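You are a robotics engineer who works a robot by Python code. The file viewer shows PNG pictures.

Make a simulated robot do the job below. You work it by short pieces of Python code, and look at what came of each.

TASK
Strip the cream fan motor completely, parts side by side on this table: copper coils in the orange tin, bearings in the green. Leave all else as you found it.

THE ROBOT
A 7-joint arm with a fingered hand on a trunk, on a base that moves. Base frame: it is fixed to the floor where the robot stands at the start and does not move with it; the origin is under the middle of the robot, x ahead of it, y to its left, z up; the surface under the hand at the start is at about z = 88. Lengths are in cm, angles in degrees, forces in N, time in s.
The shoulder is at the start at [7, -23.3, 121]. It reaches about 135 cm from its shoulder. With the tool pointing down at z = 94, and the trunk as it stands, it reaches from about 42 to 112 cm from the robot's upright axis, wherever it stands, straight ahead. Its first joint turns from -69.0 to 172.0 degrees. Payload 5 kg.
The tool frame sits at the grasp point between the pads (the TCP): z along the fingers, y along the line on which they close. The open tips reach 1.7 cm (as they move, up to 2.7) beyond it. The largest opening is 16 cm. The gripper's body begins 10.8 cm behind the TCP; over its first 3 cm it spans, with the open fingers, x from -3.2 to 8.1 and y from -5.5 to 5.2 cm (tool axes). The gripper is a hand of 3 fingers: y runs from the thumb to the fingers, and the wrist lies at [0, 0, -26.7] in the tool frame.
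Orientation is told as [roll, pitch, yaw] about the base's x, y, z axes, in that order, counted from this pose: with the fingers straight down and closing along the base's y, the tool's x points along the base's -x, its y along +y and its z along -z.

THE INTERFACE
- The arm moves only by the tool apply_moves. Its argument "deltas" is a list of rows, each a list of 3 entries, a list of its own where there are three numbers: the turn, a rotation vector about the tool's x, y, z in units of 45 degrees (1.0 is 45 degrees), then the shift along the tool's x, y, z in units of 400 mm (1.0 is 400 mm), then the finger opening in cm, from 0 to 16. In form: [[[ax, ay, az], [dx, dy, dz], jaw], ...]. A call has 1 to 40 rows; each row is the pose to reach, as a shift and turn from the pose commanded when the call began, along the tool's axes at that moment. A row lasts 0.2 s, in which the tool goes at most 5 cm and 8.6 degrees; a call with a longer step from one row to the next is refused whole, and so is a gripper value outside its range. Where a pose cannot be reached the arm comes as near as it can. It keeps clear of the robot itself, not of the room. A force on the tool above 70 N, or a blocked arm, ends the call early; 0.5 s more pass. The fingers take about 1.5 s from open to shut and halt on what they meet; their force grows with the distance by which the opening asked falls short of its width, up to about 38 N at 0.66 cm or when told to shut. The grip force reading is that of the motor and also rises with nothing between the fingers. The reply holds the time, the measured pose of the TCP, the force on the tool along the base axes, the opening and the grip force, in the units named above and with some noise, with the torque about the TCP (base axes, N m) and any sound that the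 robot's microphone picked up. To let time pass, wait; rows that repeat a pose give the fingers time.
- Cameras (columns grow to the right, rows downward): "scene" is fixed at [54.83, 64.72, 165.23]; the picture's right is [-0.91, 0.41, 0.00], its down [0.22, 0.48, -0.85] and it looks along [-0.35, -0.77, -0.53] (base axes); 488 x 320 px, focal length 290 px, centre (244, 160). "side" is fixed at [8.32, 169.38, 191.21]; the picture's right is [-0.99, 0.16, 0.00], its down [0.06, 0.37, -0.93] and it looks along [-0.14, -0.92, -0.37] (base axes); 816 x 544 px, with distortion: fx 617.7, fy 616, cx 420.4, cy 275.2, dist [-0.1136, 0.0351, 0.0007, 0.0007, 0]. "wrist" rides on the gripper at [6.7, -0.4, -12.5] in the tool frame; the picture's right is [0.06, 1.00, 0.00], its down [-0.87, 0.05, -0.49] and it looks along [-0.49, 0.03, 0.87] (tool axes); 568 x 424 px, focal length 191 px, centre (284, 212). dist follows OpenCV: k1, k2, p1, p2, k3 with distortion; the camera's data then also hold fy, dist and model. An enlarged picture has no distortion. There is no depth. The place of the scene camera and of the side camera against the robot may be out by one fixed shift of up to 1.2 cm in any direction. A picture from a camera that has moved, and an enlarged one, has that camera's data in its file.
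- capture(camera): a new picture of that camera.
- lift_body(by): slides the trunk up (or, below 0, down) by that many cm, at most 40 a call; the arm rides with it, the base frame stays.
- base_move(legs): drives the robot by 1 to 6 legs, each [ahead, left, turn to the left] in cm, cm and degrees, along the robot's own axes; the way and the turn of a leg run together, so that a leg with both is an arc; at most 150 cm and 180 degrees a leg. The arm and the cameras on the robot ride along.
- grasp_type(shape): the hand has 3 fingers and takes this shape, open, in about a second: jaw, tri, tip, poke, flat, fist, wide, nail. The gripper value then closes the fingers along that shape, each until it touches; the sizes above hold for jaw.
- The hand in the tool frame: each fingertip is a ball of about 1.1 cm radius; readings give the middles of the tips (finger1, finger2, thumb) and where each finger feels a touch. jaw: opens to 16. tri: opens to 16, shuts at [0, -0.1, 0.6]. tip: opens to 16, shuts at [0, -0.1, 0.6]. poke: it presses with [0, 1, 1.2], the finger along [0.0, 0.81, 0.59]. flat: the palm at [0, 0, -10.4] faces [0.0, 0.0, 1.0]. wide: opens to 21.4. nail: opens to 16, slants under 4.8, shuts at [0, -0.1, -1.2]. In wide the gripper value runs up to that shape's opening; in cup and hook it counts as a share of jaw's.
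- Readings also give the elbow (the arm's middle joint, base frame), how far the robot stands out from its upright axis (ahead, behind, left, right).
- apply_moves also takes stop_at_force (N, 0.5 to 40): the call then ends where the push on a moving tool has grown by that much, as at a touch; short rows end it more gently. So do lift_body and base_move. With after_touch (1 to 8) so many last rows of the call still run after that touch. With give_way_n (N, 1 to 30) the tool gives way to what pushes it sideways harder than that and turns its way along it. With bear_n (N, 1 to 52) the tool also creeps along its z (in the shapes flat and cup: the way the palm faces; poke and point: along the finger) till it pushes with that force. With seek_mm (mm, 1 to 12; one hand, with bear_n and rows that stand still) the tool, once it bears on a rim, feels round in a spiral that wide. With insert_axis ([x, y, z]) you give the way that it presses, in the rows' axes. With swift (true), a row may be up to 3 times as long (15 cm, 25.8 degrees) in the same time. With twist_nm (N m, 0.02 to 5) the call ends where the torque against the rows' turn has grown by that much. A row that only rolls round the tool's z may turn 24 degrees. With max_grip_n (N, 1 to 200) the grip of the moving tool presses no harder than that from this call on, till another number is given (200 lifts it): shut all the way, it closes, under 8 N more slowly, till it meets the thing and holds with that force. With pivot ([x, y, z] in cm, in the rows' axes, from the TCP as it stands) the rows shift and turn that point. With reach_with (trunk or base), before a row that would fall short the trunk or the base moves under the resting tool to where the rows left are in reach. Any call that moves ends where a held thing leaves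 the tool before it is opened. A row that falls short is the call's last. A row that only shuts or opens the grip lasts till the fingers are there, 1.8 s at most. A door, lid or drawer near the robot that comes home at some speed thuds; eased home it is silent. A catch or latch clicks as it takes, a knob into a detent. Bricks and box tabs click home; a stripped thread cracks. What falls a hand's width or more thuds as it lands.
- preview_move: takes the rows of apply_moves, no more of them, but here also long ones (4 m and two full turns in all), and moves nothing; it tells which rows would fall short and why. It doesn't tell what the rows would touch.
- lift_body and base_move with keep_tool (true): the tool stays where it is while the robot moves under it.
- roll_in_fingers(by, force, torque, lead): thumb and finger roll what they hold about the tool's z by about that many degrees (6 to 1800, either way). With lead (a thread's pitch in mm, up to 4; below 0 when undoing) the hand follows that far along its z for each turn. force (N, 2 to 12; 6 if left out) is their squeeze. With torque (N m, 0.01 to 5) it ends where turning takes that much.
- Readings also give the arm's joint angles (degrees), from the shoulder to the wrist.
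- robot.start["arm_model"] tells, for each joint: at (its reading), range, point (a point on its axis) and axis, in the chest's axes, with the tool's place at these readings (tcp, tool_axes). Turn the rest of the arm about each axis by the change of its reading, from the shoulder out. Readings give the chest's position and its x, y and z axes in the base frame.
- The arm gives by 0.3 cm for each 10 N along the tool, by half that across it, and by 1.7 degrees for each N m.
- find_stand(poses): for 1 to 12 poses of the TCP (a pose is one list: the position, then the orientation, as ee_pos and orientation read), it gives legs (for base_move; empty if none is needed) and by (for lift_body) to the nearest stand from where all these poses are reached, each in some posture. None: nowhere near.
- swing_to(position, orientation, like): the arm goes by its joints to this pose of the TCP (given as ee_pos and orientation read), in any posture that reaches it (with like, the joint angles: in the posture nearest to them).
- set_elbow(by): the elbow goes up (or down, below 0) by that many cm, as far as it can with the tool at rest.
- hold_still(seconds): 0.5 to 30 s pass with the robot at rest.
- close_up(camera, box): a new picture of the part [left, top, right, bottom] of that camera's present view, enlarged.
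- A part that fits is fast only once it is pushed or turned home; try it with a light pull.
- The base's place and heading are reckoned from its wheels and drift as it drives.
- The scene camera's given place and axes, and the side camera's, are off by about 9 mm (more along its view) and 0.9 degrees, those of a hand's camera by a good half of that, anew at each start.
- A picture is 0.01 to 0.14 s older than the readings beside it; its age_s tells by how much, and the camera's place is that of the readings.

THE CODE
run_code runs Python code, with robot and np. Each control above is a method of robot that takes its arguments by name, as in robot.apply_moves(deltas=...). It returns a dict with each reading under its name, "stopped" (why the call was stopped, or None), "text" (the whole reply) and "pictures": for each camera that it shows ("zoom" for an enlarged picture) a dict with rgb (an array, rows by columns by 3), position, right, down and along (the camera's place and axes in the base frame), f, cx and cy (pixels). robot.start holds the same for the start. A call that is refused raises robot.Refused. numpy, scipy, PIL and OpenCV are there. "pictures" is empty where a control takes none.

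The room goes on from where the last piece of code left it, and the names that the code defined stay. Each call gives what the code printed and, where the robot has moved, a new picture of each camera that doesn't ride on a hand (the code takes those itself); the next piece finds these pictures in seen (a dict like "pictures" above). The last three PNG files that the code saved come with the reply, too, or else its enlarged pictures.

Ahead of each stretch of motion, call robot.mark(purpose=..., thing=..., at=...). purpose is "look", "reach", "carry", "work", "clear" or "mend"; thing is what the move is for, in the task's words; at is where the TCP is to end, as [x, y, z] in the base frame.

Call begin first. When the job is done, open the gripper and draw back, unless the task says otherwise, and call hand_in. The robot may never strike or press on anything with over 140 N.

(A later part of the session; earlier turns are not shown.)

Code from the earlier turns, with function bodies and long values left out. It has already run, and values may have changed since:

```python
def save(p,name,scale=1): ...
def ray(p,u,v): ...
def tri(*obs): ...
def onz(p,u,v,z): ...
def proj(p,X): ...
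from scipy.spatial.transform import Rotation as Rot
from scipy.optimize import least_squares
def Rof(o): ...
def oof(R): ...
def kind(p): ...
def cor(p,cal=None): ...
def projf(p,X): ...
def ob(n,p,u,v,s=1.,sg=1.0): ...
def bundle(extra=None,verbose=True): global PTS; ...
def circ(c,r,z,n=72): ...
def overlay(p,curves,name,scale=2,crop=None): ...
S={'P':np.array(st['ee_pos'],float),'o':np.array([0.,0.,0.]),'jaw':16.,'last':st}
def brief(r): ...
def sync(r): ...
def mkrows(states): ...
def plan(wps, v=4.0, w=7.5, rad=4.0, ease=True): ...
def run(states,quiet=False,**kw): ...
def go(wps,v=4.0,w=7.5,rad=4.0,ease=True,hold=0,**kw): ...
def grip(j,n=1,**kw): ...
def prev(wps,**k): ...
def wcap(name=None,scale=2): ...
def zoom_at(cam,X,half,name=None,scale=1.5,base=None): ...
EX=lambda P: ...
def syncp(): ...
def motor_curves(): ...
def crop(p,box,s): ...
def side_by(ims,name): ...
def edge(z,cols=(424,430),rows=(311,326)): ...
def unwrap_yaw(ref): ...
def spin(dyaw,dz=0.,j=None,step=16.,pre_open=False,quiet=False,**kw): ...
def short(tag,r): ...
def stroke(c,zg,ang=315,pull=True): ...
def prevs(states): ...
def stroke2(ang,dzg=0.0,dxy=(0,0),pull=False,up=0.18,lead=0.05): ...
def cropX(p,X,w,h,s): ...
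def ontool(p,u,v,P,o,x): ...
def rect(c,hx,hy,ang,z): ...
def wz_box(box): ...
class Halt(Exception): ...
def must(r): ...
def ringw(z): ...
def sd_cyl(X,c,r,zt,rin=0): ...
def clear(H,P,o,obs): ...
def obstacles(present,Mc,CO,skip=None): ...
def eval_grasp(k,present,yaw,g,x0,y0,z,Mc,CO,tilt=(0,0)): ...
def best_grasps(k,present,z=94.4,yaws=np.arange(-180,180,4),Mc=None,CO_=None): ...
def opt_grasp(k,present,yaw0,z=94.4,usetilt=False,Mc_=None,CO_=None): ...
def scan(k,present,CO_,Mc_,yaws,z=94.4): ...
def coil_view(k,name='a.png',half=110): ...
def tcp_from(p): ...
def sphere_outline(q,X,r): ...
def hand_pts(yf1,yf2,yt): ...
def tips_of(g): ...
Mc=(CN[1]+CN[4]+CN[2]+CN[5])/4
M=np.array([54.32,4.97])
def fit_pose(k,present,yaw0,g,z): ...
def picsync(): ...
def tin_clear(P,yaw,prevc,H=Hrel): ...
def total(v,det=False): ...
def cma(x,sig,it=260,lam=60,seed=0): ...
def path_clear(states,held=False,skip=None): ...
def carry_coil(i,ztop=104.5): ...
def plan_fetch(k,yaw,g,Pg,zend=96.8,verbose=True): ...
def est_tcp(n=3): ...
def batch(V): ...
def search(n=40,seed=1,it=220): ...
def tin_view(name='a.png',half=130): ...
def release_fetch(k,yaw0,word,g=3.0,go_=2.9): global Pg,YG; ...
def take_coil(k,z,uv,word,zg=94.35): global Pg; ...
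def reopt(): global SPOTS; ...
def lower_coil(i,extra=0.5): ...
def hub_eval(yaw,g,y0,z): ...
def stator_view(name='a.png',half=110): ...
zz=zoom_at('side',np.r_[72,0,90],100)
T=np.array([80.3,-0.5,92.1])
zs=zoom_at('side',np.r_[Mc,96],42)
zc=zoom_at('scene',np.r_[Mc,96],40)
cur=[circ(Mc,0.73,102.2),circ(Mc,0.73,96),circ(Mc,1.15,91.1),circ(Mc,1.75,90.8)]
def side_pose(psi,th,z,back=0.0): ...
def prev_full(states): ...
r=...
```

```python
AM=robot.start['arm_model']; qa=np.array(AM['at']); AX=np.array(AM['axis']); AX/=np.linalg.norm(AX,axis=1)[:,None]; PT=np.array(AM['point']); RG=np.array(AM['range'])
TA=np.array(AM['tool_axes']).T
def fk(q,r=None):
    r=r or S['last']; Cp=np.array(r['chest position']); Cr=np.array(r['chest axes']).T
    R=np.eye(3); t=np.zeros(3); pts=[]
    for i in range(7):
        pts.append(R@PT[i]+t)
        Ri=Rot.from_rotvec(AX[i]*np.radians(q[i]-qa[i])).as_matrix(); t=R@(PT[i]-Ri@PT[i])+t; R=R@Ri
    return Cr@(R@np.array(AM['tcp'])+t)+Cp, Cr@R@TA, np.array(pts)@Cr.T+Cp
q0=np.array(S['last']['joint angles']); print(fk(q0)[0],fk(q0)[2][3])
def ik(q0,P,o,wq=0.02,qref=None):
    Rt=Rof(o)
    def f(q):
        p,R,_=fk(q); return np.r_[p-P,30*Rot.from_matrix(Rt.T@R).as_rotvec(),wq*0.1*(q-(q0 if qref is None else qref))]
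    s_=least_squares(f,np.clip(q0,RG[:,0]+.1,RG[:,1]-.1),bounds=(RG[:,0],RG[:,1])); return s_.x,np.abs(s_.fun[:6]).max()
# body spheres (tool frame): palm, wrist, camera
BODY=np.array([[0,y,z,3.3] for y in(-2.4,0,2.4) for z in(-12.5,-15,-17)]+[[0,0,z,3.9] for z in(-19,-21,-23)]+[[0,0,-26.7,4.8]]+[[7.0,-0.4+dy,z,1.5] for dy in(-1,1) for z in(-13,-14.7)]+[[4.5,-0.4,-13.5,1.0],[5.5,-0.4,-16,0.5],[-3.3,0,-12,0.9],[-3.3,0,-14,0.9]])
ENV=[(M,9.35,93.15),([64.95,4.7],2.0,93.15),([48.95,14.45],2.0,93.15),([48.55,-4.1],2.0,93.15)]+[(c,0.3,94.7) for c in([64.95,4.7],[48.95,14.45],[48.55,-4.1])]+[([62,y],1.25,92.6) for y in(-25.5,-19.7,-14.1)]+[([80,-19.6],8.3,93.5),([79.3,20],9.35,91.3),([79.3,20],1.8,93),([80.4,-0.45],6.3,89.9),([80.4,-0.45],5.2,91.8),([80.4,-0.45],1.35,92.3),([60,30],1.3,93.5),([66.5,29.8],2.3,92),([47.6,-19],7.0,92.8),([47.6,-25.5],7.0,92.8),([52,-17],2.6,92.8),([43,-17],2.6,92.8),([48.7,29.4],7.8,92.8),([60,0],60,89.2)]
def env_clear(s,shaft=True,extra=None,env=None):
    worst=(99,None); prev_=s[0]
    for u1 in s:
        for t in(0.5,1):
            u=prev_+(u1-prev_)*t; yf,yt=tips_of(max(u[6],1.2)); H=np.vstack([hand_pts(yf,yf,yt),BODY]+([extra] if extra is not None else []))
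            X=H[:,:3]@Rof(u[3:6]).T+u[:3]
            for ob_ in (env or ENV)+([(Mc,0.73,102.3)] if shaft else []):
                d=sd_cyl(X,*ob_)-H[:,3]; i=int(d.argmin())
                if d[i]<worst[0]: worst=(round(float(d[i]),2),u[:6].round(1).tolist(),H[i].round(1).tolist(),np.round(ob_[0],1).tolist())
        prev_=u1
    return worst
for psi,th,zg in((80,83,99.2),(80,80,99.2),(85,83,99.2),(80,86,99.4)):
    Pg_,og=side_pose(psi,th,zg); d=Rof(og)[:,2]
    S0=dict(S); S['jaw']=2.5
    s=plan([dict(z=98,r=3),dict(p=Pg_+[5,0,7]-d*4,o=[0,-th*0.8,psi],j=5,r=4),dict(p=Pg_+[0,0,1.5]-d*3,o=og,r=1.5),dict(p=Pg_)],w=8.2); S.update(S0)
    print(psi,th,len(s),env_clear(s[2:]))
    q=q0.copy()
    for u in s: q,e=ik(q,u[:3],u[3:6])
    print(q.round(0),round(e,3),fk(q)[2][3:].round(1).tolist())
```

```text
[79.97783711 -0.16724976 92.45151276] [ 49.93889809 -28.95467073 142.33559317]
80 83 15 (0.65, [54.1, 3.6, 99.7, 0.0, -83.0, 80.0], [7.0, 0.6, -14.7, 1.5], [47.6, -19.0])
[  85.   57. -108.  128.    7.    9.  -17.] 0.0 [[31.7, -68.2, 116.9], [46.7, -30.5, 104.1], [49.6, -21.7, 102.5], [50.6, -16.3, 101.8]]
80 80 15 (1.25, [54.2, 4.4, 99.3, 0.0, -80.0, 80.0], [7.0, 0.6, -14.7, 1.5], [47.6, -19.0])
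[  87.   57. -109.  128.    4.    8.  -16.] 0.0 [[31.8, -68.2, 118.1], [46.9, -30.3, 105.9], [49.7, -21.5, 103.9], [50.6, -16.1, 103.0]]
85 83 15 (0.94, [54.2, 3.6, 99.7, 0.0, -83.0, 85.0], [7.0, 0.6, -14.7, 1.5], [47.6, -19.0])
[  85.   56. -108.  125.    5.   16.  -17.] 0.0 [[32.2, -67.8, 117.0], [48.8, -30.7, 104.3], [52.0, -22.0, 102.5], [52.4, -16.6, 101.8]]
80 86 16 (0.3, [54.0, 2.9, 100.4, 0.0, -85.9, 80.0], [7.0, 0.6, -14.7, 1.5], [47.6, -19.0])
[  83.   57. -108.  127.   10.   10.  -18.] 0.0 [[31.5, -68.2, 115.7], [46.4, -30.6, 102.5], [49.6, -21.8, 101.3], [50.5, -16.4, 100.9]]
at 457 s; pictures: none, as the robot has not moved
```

```python
ENV=[e for e in ENV if tuple(e[0]) not in((47.6,-19),(47.6,-25.5),(52,-17),(43,-17))]+[([x,y],1.6,92.8) for x in np.arange(42.6,53,1.45) for y in(-16.3,-18.5,-21,-23.5,-26,-28.4)]
PSI,TH,ZG=85,82,99.2
Pg_,og=side_pose(PSI,TH,ZG); d=Rof(og)[:,2]
S0=dict(S); S['jaw']=2.5
s=plan([dict(z=98,r=3),dict(p=Pg_+[6,0,7]-d*4,o=[0,-TH*0.8,PSI],j=5,r=4),dict(p=Pg_+[0,0,2.0]-d*3,o=og,r=1.5),dict(p=Pg_,j=4.0)],w=8.0); S.update(S0)
ec=env_clear(s[2:]); print(ec,len(s)); print(s.round(1)); print(prev_full(s)['text'][:60])
assert ec[0]>1.0
robot.mark(purpose='clear',thing='stator on the table',at=[80.4,-0.4,97])
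r=must(grip(2.5,n=2,quiet=True)); short('open',r); print(r.get('touch'))
robot.mark(purpose='reach',thing='shaft of the fan motor',at=Pg_.round(1).tolist())
r=must(run(s,quiet=True)); short('at',r); print(r['joint angles'],r['elbow'])
w=wcap(); overlay(w,[circ(Mc,0.73,z_) for z_ in(102.2,99.2,96)],'a.png',2); print(tcp_from(w)[0],Pg_)
zs=zoom_at('side',np.r_[Mc,97],60,name='c.png'); zc=zoom_at('scene',np.r_[Mc,97],60,name='b.png',scale=2)
```

```text
(1.17, [54.3, 4.4, 99.3, 0.0, -82.0, 85.0], [1.5, 3.0, 0.6, 1.1], [54.3, 4.9]) 16
[[ 8.040e+01 -4.000e-01  9.290e+01 -3.000e-01  0.000e+00  7.790e+01
   2.500e+00]
 [ 8.040e+01 -4.000e-01  9.480e+01 -3.000e-01  0.000e+00  7.790e+01
   2.500e+00]
 [ 7.960e+01 -4.000e-01  9.760e+01 -3.000e-01 -2.300e+00  7.820e+01
   2.600e+00]
 [ 7.730e+01 -3.000e-01  9.930e+01 -3.000e-01 -9.800e+00  7.900e+01
   2.900e+00]
 [ 7.500e+01 -2.000e-01  1.003e+02 -2.000e-01 -1.730e+01  7.980e+01
   3.200e+00]
 [ 7.260e+01 -1.000e-01  1.013e+02 -2.000e-01 -2.480e+01  8.060e+01
   3.400e+00]
 [ 7.030e+01  0.000e+00  1.024e+02 -2.000e-01 -3.230e+01  8.140e+01
   3.700e+00]
 [ 6.800e+01  1.000e-01  1.034e+02 -1.000e-01 -3.980e+01  8.220e+01
   4.000e+00]
 [ 6.560e+01  2.000e-01  1.044e+02 -1.000e-01 -4.740e+01  8.300e+01
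   4.300e+00]
 [ 6.330e+01  3.000e-01  1.054e+02 -0.000e+00 -5.490e+01  8.380e+01
   4.600e+00]
 [ 6.090e+01  5.000e-01  1.059e+02 -0.000e+00 -6.240e+01  8.450e+01
   4.800e+00]
 [ 5.830e+01  7.000e-01  1.052e+02 -0.000e+00 -6.990e+01  8.490e+01
   5.000e+00]
 [ 5.560e+01  1.200e+00  1.031e+02  0.000e+00 -7.750e+01  8.500e+01
   5.000e+00]
 [ 5.410e+01  2.300e+00  1.010e+02  0.000e+00 -8.190e+01  8.500e+01
   4.700e+00]
 [ 5.420e+01  3.700e+00  9.980e+01  0.000e+00 -8.200e+01  8.500e+01
   4.200e+00]
 [ 5.430e+01  4.400e+00  9.930e+01  0.000e+00 -8.200e+01  8.500e+01
   4.000e+00]]
every row is in reach
fingertips at the last pose, as now be
open  458.3 [80.33, -0.44, 92.0] [-0.3, 0.0, 77.9] F [0.4, -0.6, 0.7] T [-0.01, 0.0, 0.01] gap 2.38 g 0.0 j7 -8.6 
[None, [-0.83, 1.43, 0.61], [-0.02, -1.08, 0.42]]
at  462.0 [54.23, 4.31, 99.45] [2.0, -81.9, 83.0] F [0.4, 0.7, -0.5] T [0.01, 0.02, 0.0] gap 3.87 g 0.0 j7 -16.4 
[85.2, 55.8, -106.0, 125.4, 2.6, 14.1, -16.4] [32.43, -67.81, 117.07]
[54.19413502  4.3922152  99.36732946] [54.26253085  4.39242511 99.27654521]
at 462 s; pictures: scene, side, a.png, c.png, b.png
```

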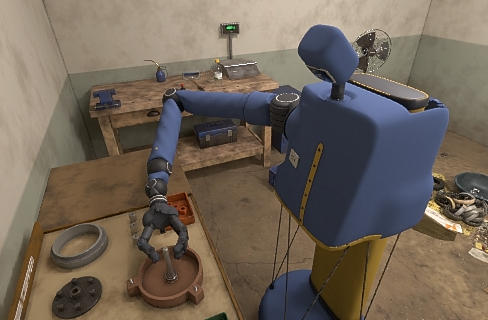

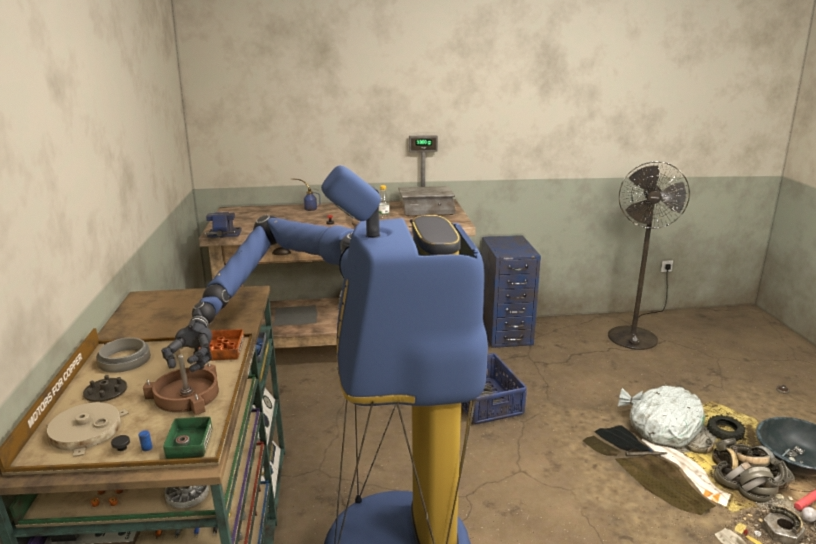

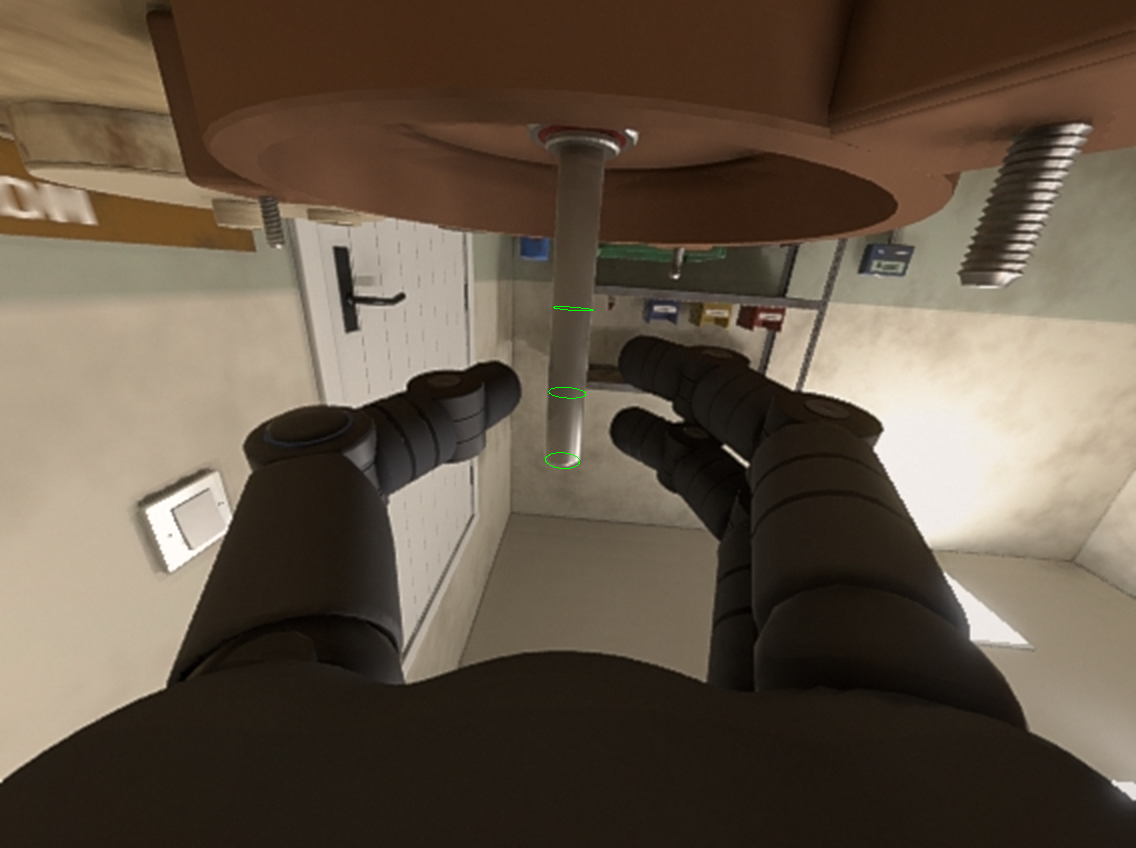

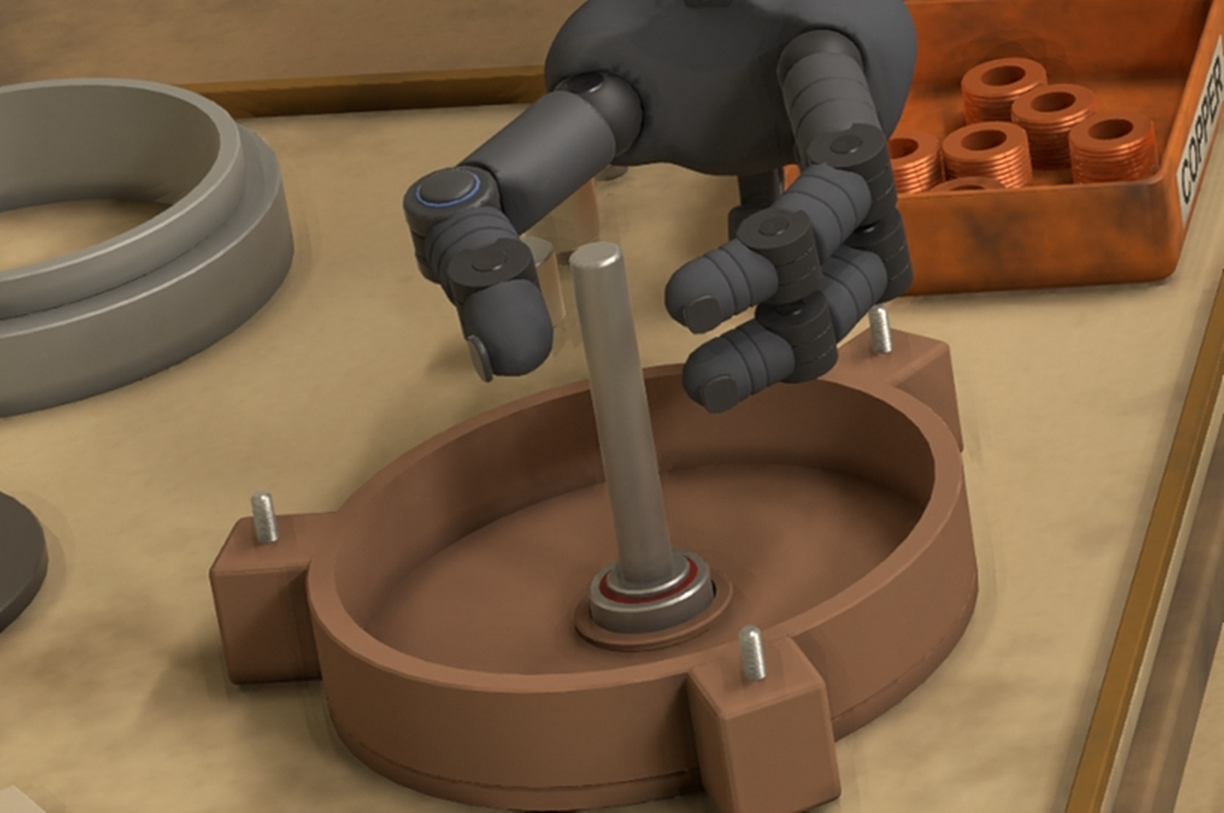

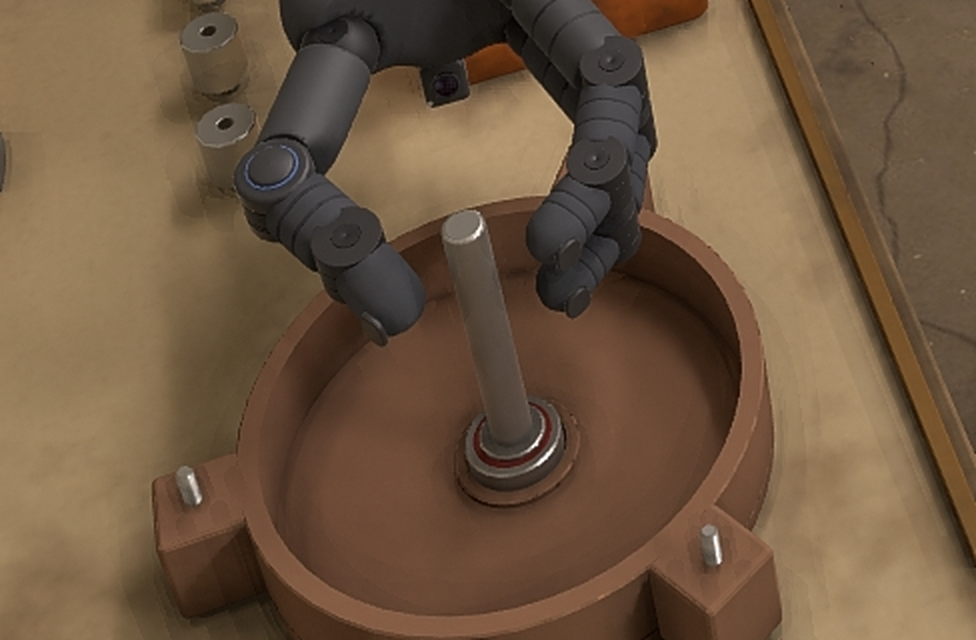

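```python
robot.mark(purpose='work',thing='shaft out of the lower bearing',at=(Pg_+[0,0.15,2.5]).round(1).tolist())
P=S['P']+d*0.15; o=S['o'].copy()
r=must(run([np.r_[P,o,2.4],np.r_[P,o,0],np.r_[P,o,0]],max_grip_n=16,quiet=True)); short('grip',r); print(r.get('touch'),r['fingertips'])
if len([t for t in r.get('touch',[]) if t])==3 and 0.9<r['finger_gap']<1.8:
    r=go([dict(z=S['P'][2]+2.5)],v=0.5,stop_at_force=9,quiet=True); short('lift',r); print(r['stopped'],r.get('touch'),r['fingertips'])
w=wcap('a.png')
zs=zoom_at('side',np.r_[Mc,97],45,name='c.png'); zc=zoom_at('scene',np.r_[Mc,97],50,name='b.png',scale=2)
```

```text
grip  463.7 [54.38, 4.53, 99.41] [2.2, -81.8, 82.7] F [0.3, 0.0, -0.6] T [-0.01, 0.0, -0.03] gap 1.11 g 16.0 j7 -16.3 
[[1.53, 0.73, 0.7], [-1.51, 0.76, 0.56], [0.04, -0.81, 0.56]] [[1.5, 1.55, 0.63], [-1.47, 1.51, 0.64], [0.01, -1.69, 0.39]]
lift  465.3 [54.21, 4.51, 101.8] [2.3, -81.8, 82.6] F [-0.4, 0.0, -2.8] T [0.0, 0.01, -0.01] gap 1.11 g 15.8 j7 -14.3 
None [[1.47, 0.63, 0.77], [-1.52, 0.66, 0.48], [0.01, -0.8, 0.48]] [[1.5, 1.55, 0.63], [-1.47, 1.51, 0.64], [0.01, -1.69, 0.39]]
at 465 s; pictures: scene, side, a.png, c.png, b.png
```

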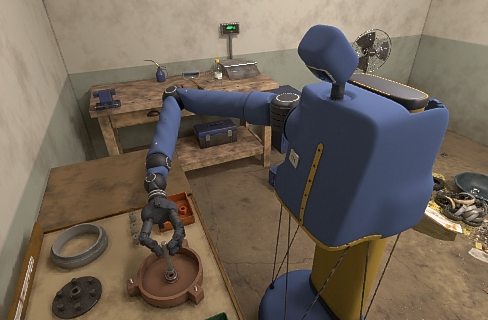

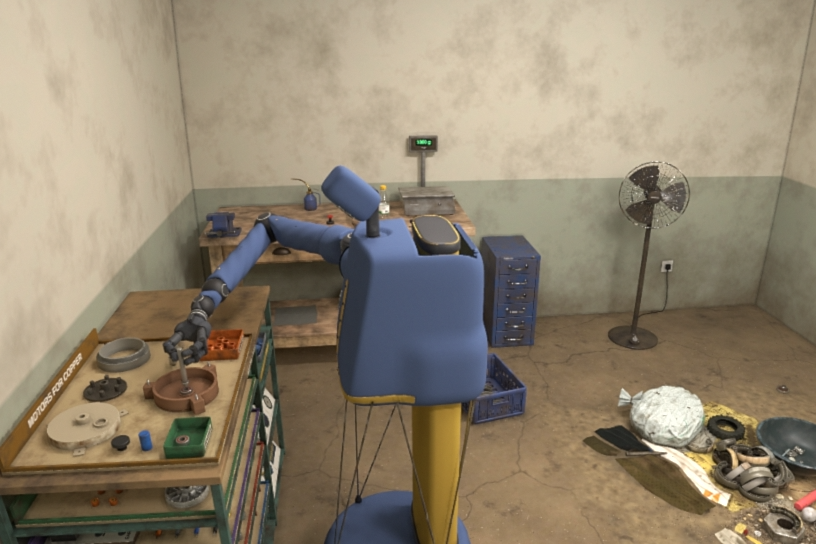

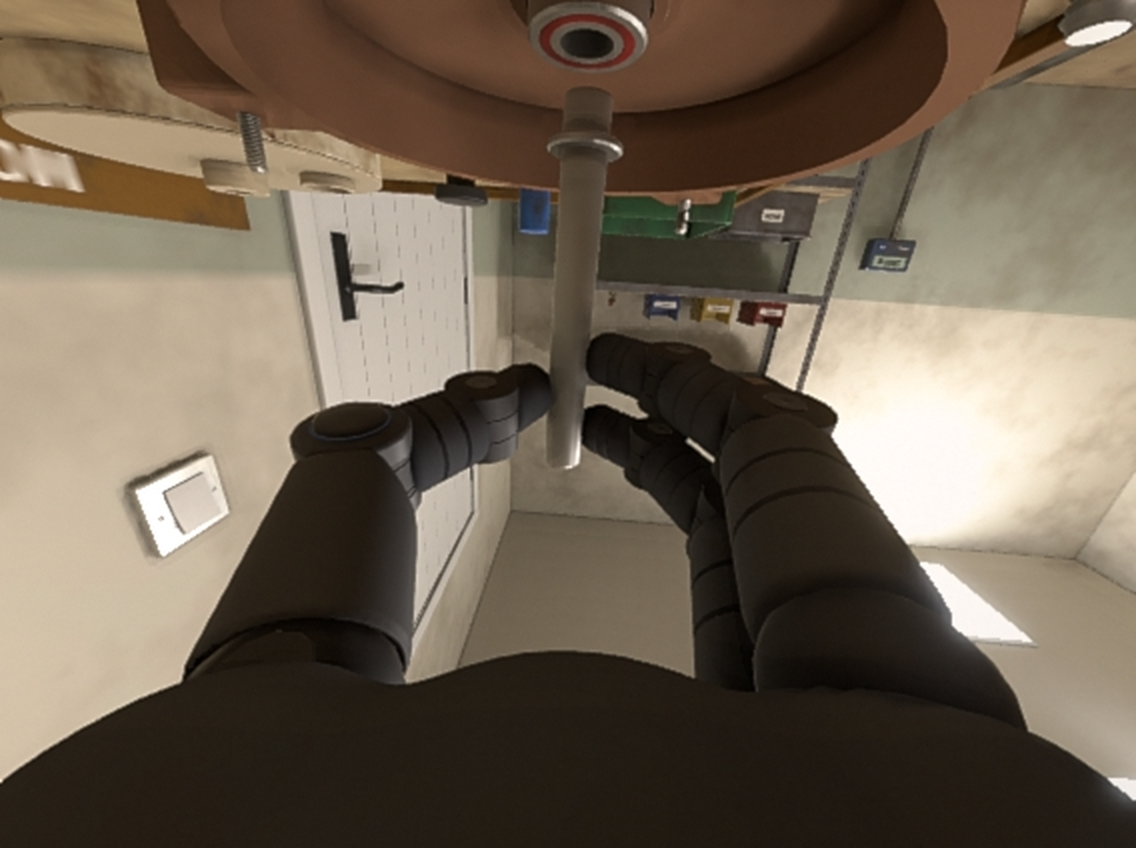

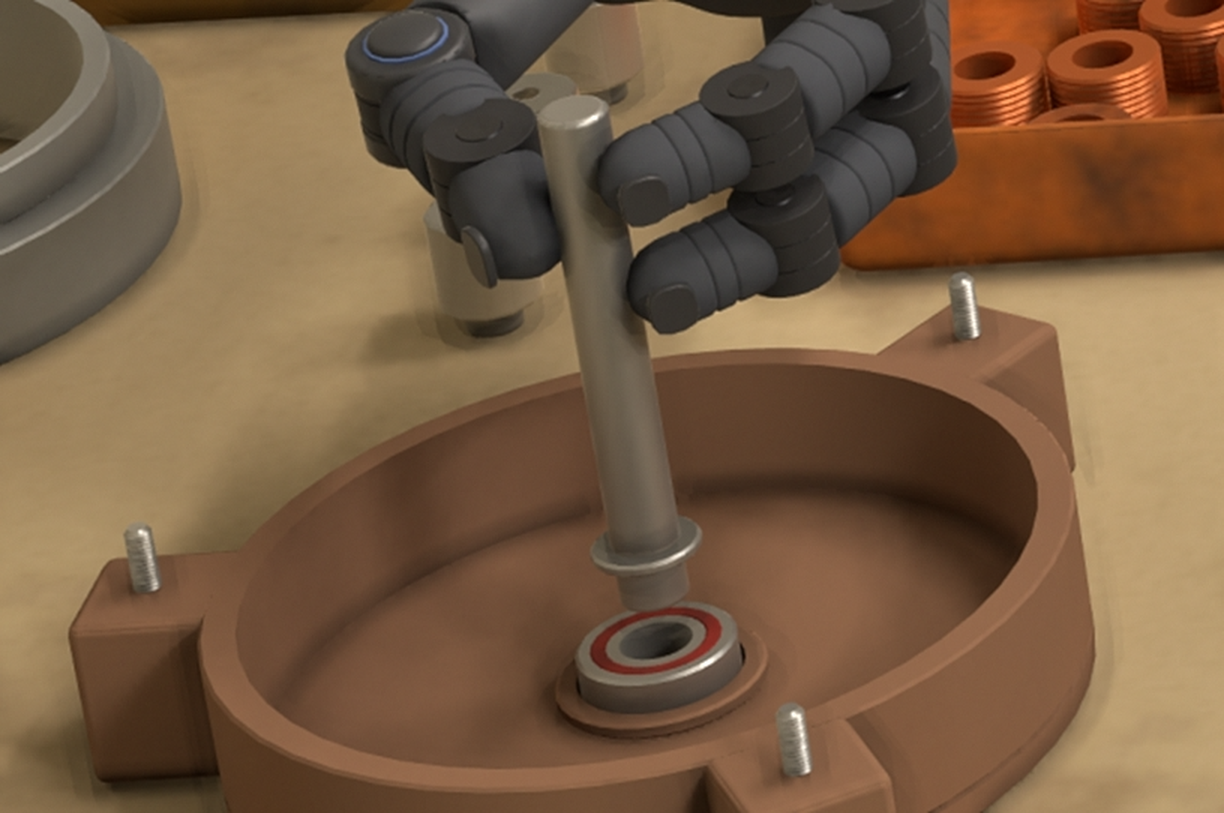

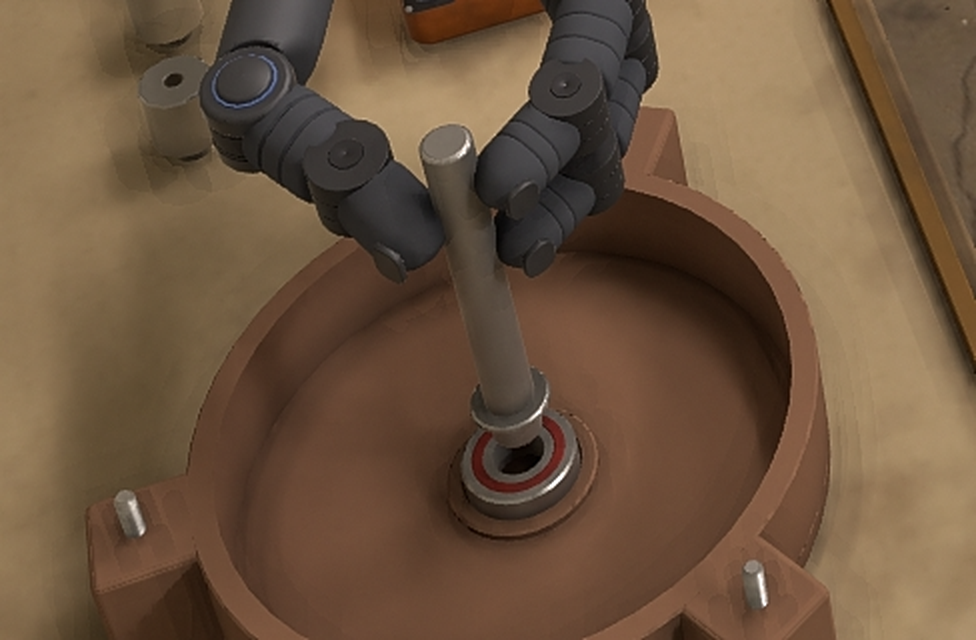

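```python
ax_=np.array([np.sin(np.radians(82)),0,np.cos(np.radians(82))]); p0_=np.array([0,-0.05,0.5])
SH=np.array([np.r_[p0_+ax_*t,0.74] for t in np.linspace(-2.4,9.1,14)]+[np.r_[p0_+ax_*8.35,1.16]])
T=np.array([69.2,-3.3,91.35]); oT=[0,4.5,88]
s=plan([dict(p=S['P']+[0.5,0,4.0],o=[0,-78,85],r=2.5),dict(p=[66,-1.5,103],o=[0,-25,87],r=4),dict(p=[T[0],T[1],97.0],o=oT,r=2.5),dict(z=92.8)],w=7.5,v=3.0)
print(len(s),env_clear(s[2:],shaft=False,extra=SH,env=ENV[:-1]))
print(env_clear(np.array([np.r_[T,oT,3.0]]*2),shaft=False,extra=SH,env=ENV[:-1]), env_clear(np.array([np.r_[T,oT,1.2]]*2),shaft=False,extra=SH))
print(prev_full(s)['text'][:40])
q=np.array(S['last']['joint angles'])
for u in s: q,e=ik(q,u[:3],u[3:6])
print(q.round(0),e)
assert env_clear(s[2:],shaft=False,extra=SH,env=ENV[:-1])[0]>0.9
robot.mark(purpose='carry',thing='shaft, laid flat on the table',at=T.tolist())
r=must(run(s,quiet=True)); short('over',r); print(r.get('touch'),r['joint angles'])
w=wcap(); Pn,Rn=tcp_from(w); overlay(w,[SH[:14,:3]@Rn.T+Pn],'a.png',2)
zs=zoom_at('side',np.r_[T[0],-5,92],50); overlay(zs,[SH[:14,:3]@Rn.T+Pn],'c.png',1.5); zc=zoom_at('scene',np.r_[T[0],-5,92],50,name='b.png',scale=2)
```

```text
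16 (1.43, [69.2, -3.3, 92.8, 0.0, 4.5, 88.0], [8.3, -0.0, 1.7, 1.2], [60, 0])
(-0.02, [69.2, -3.3, 91.4, 0.0, 4.5, 88.0], [8.3, -0.0, 1.7, 1.2], [60, 0]) (-0.02, [69.2, -3.3, 91.4, 0.0, 4.5, 88.0], [8.3, -0.0, 1.7, 1.2], [60, 0])
every row is in reach
fingertips at the 
[ 119.   14. -125.   97.  -65.   24.  -10.] 5.771793600389452e-06
over  468.9 [69.08, -3.22, 92.97] [0.4, 4.3, 88.3] F [-0.2, 0.6, -0.6] T [0.04, -0.01, 0.0] gap 1.07 g 16.3 j7 -9.0 
[[1.37, 0.69, 0.95], [-1.51, 0.6, 0.35], [-0.03, -0.76, 0.58]] [119.3, 14.2, -124.2, 97.5, -65.1, 24.2, -9.0]
at 469 s; pictures: scene, side, a.png, c.png, b.png
```

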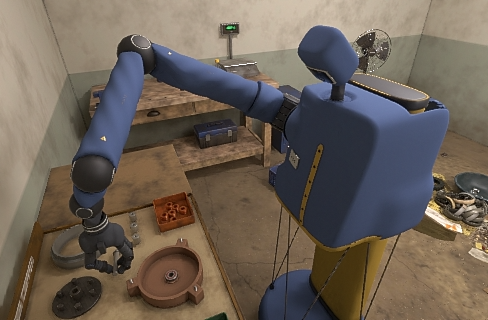

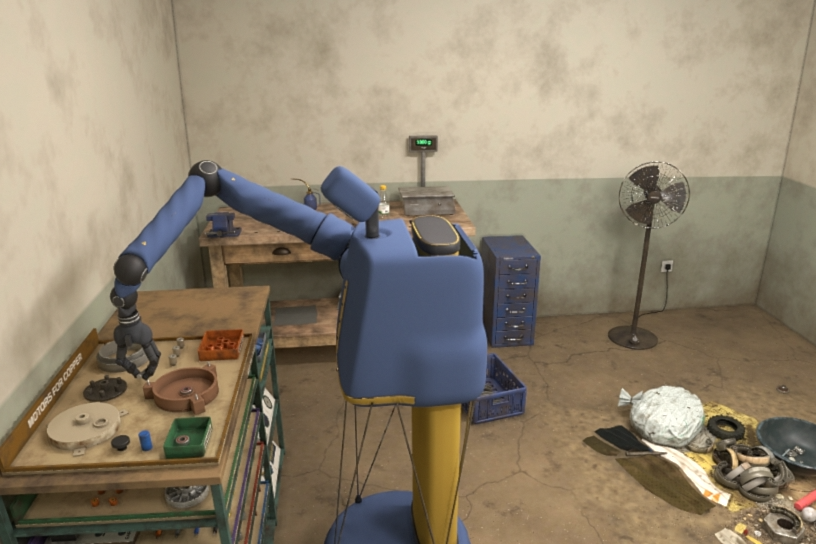

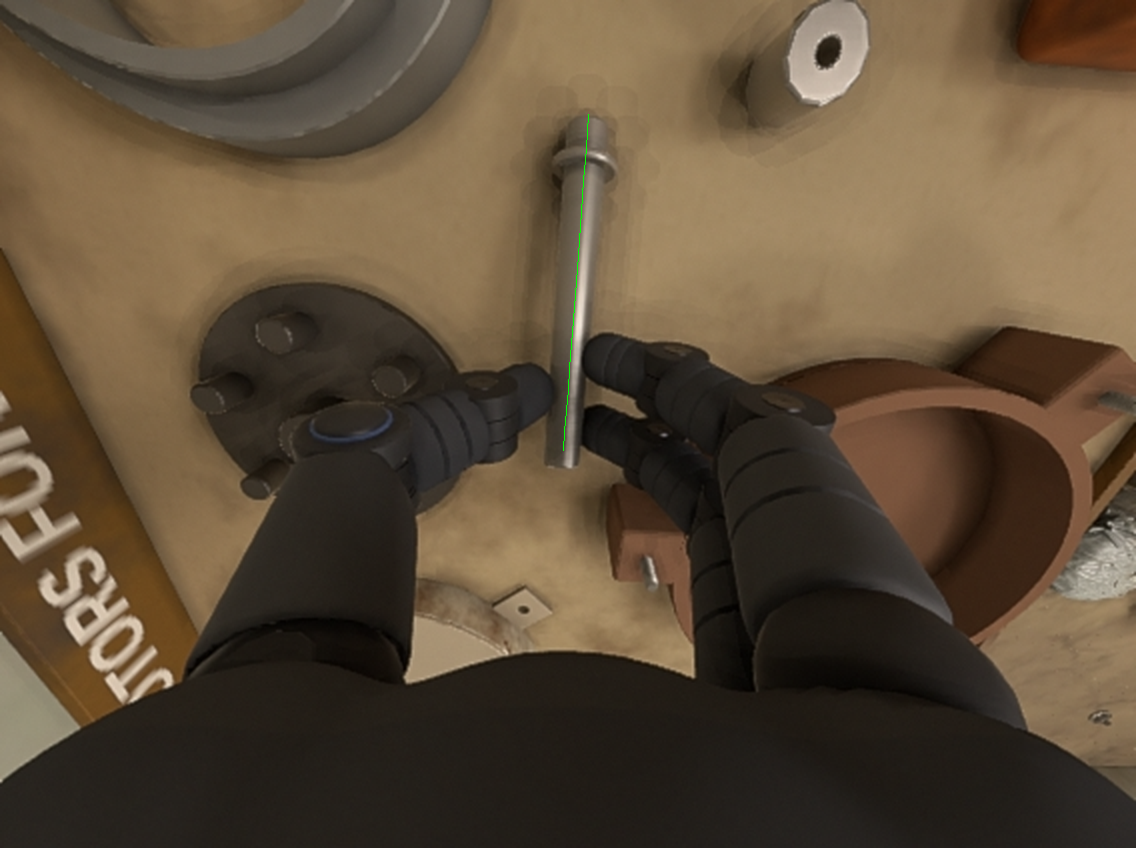

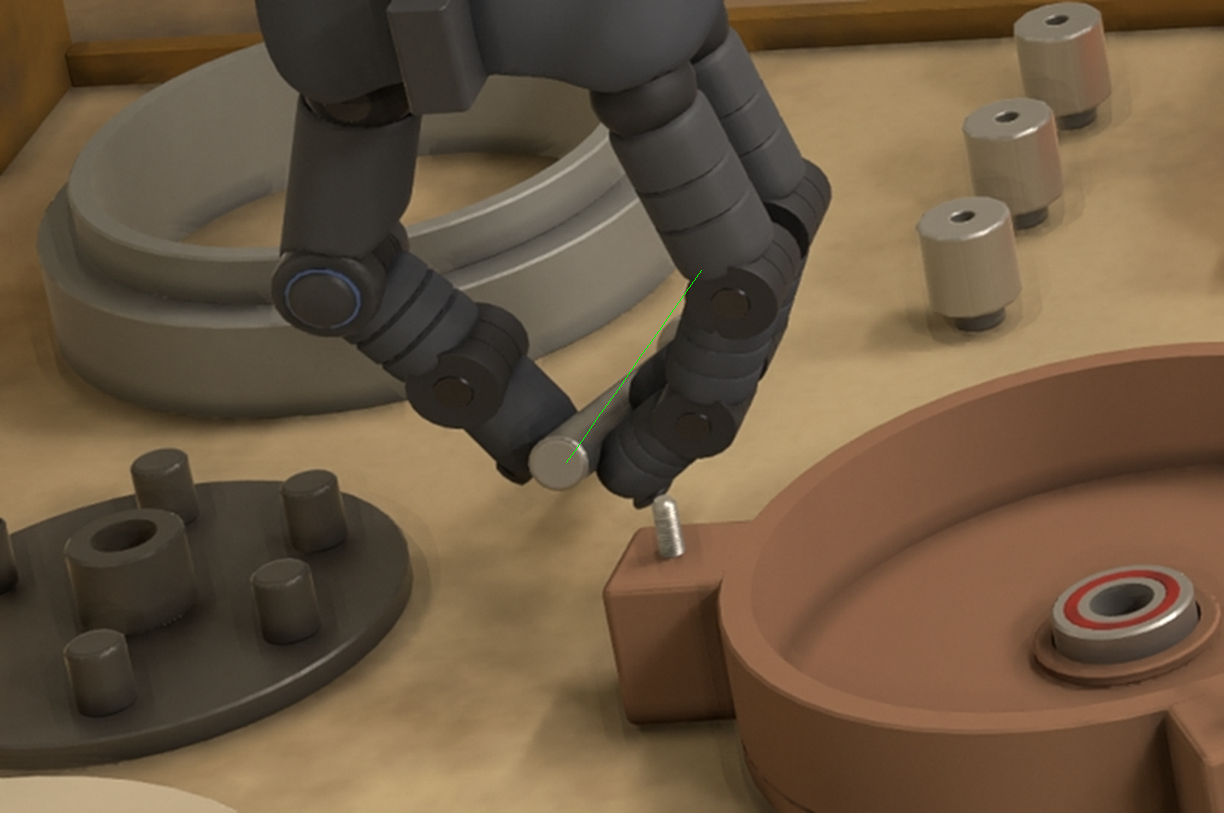

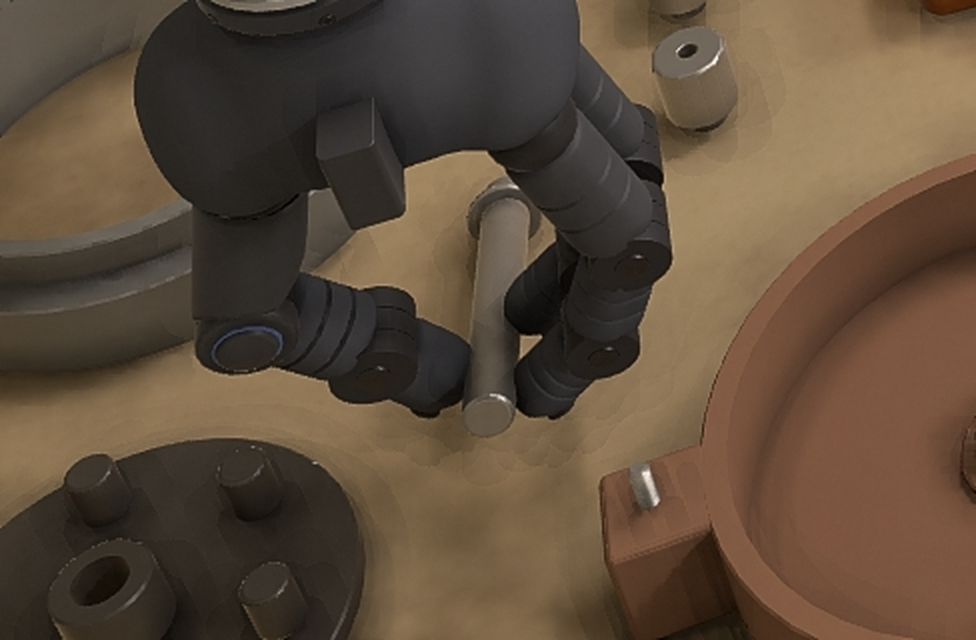

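```python
r=go([dict(p=[69.2,-3.2,91.05])],v=0.4,stop_at_force=4,quiet=True); short('down',r); print(r['stopped'],r.get('touch'))
w=wcap('a.png')
zs=zoom_at('side',np.r_[T[0],-5,91],35,name='c.png'); zc=zoom_at('scene',np.r_[T[0],-5,91],40,name='b.png',scale=2)
```

```text
down  470.3 [69.0, -3.16, 91.2] [0.3, 4.6, 88.2] F [0.1, 2.3, 2.0] T [-0.2, 0.03, 0.0] gap 1.12 g 16.0 j7 -8.7 
None [[1.47, 0.6, 0.68], [-1.5, 0.67, 0.56], [-0.04, -0.8, 0.67]]
at 470 s; pictures: scene, side, a.png, c.png, b.png
```

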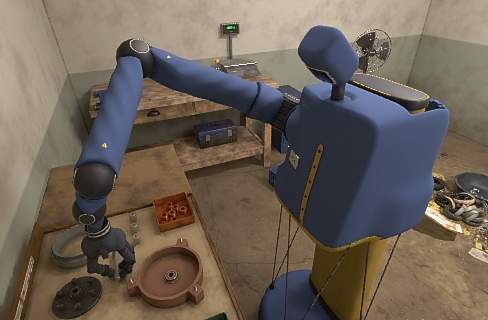

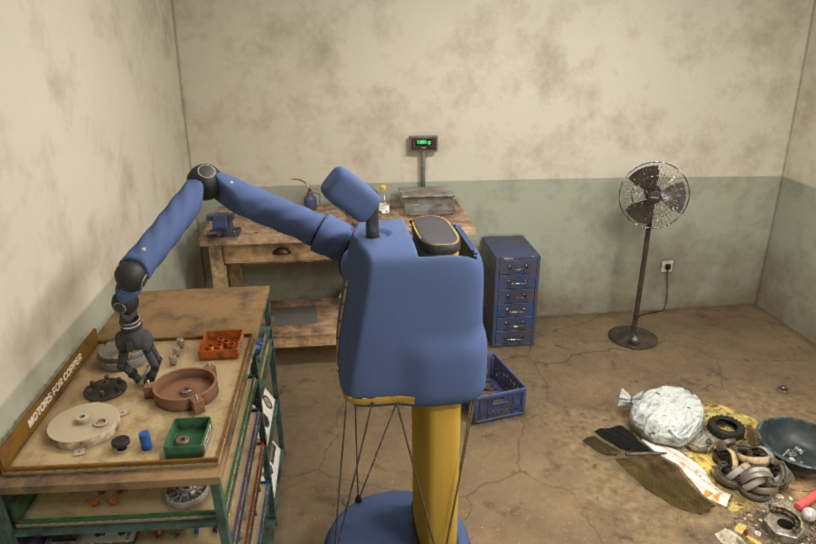

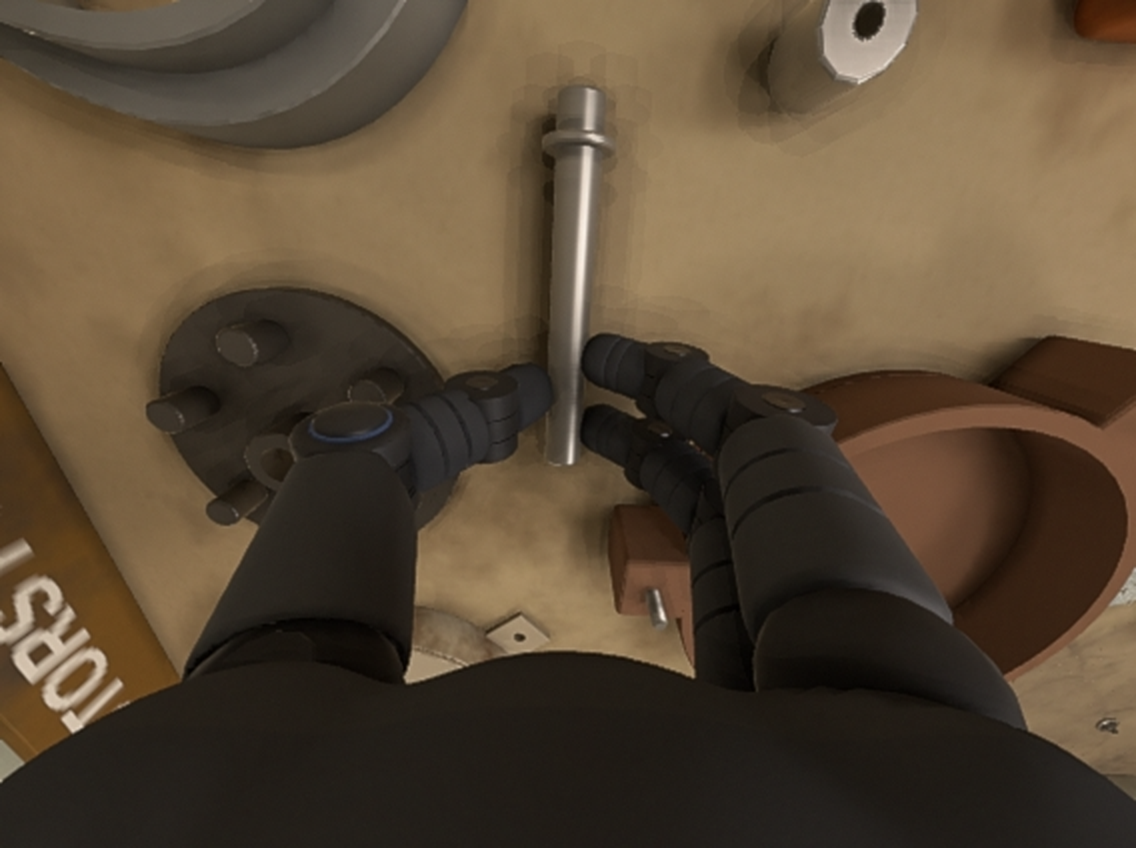

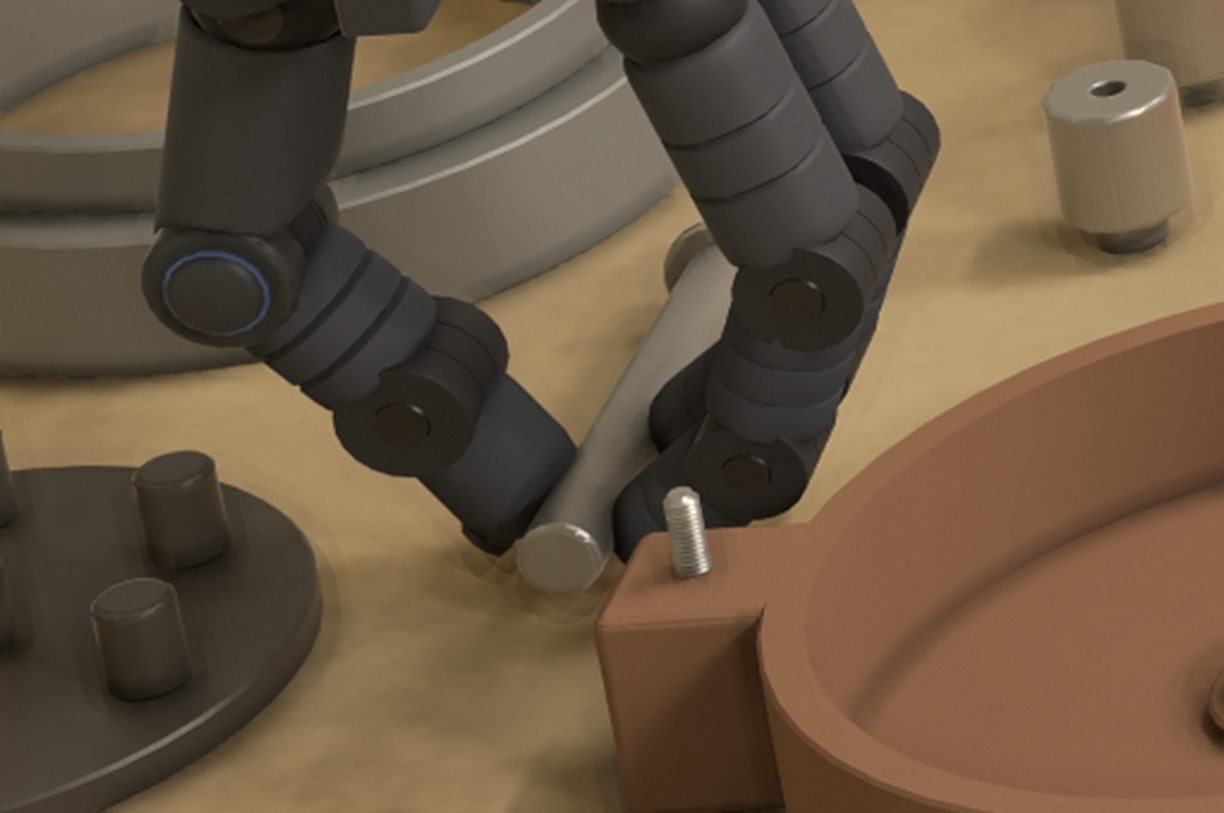

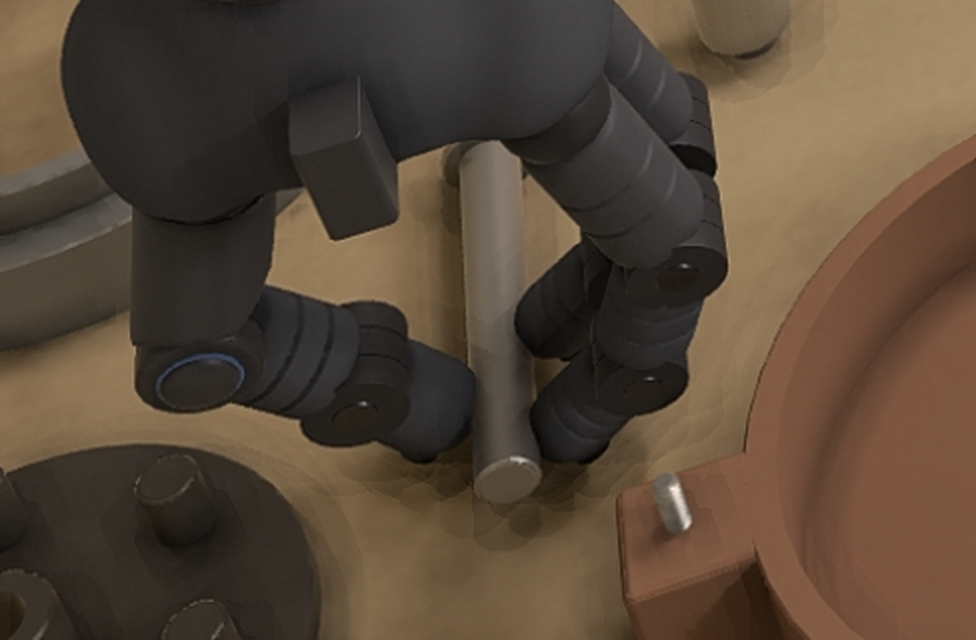

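```python
robot.mark(purpose='clear',thing='shaft on the table',at=[69.2,-3.2,91.1])
P=S['P'].copy(); o=S['o'].copy()
r=run([np.r_[P,o,1.85]]*4,quiet=True); short('open',r); print(r['stopped'],r.get('touch'),r['fingertips'])
w=wcap('a.png')
zs=zoom_at('side',np.r_[T[0],-5,91],35,name='c.png'); zc=zoom_at('scene',np.r_[T[0],-5,91],40,name='b.png',scale=2)
```

```text
open  471.9 [69.09, -3.33, 91.03] [0.1, 4.3, 88.2] F [0.9, 0.8, -0.2] T [-0.02, 0.01, -0.01] gap 1.78 g 0.0 j7 -8.7 
None None [[1.5, 1.69, 0.47], [-1.48, 2.06, 0.68], [-0.01, -2.02, 0.49]]
at 472 s; pictures: scene, side, a.png, c.png, b.png
```

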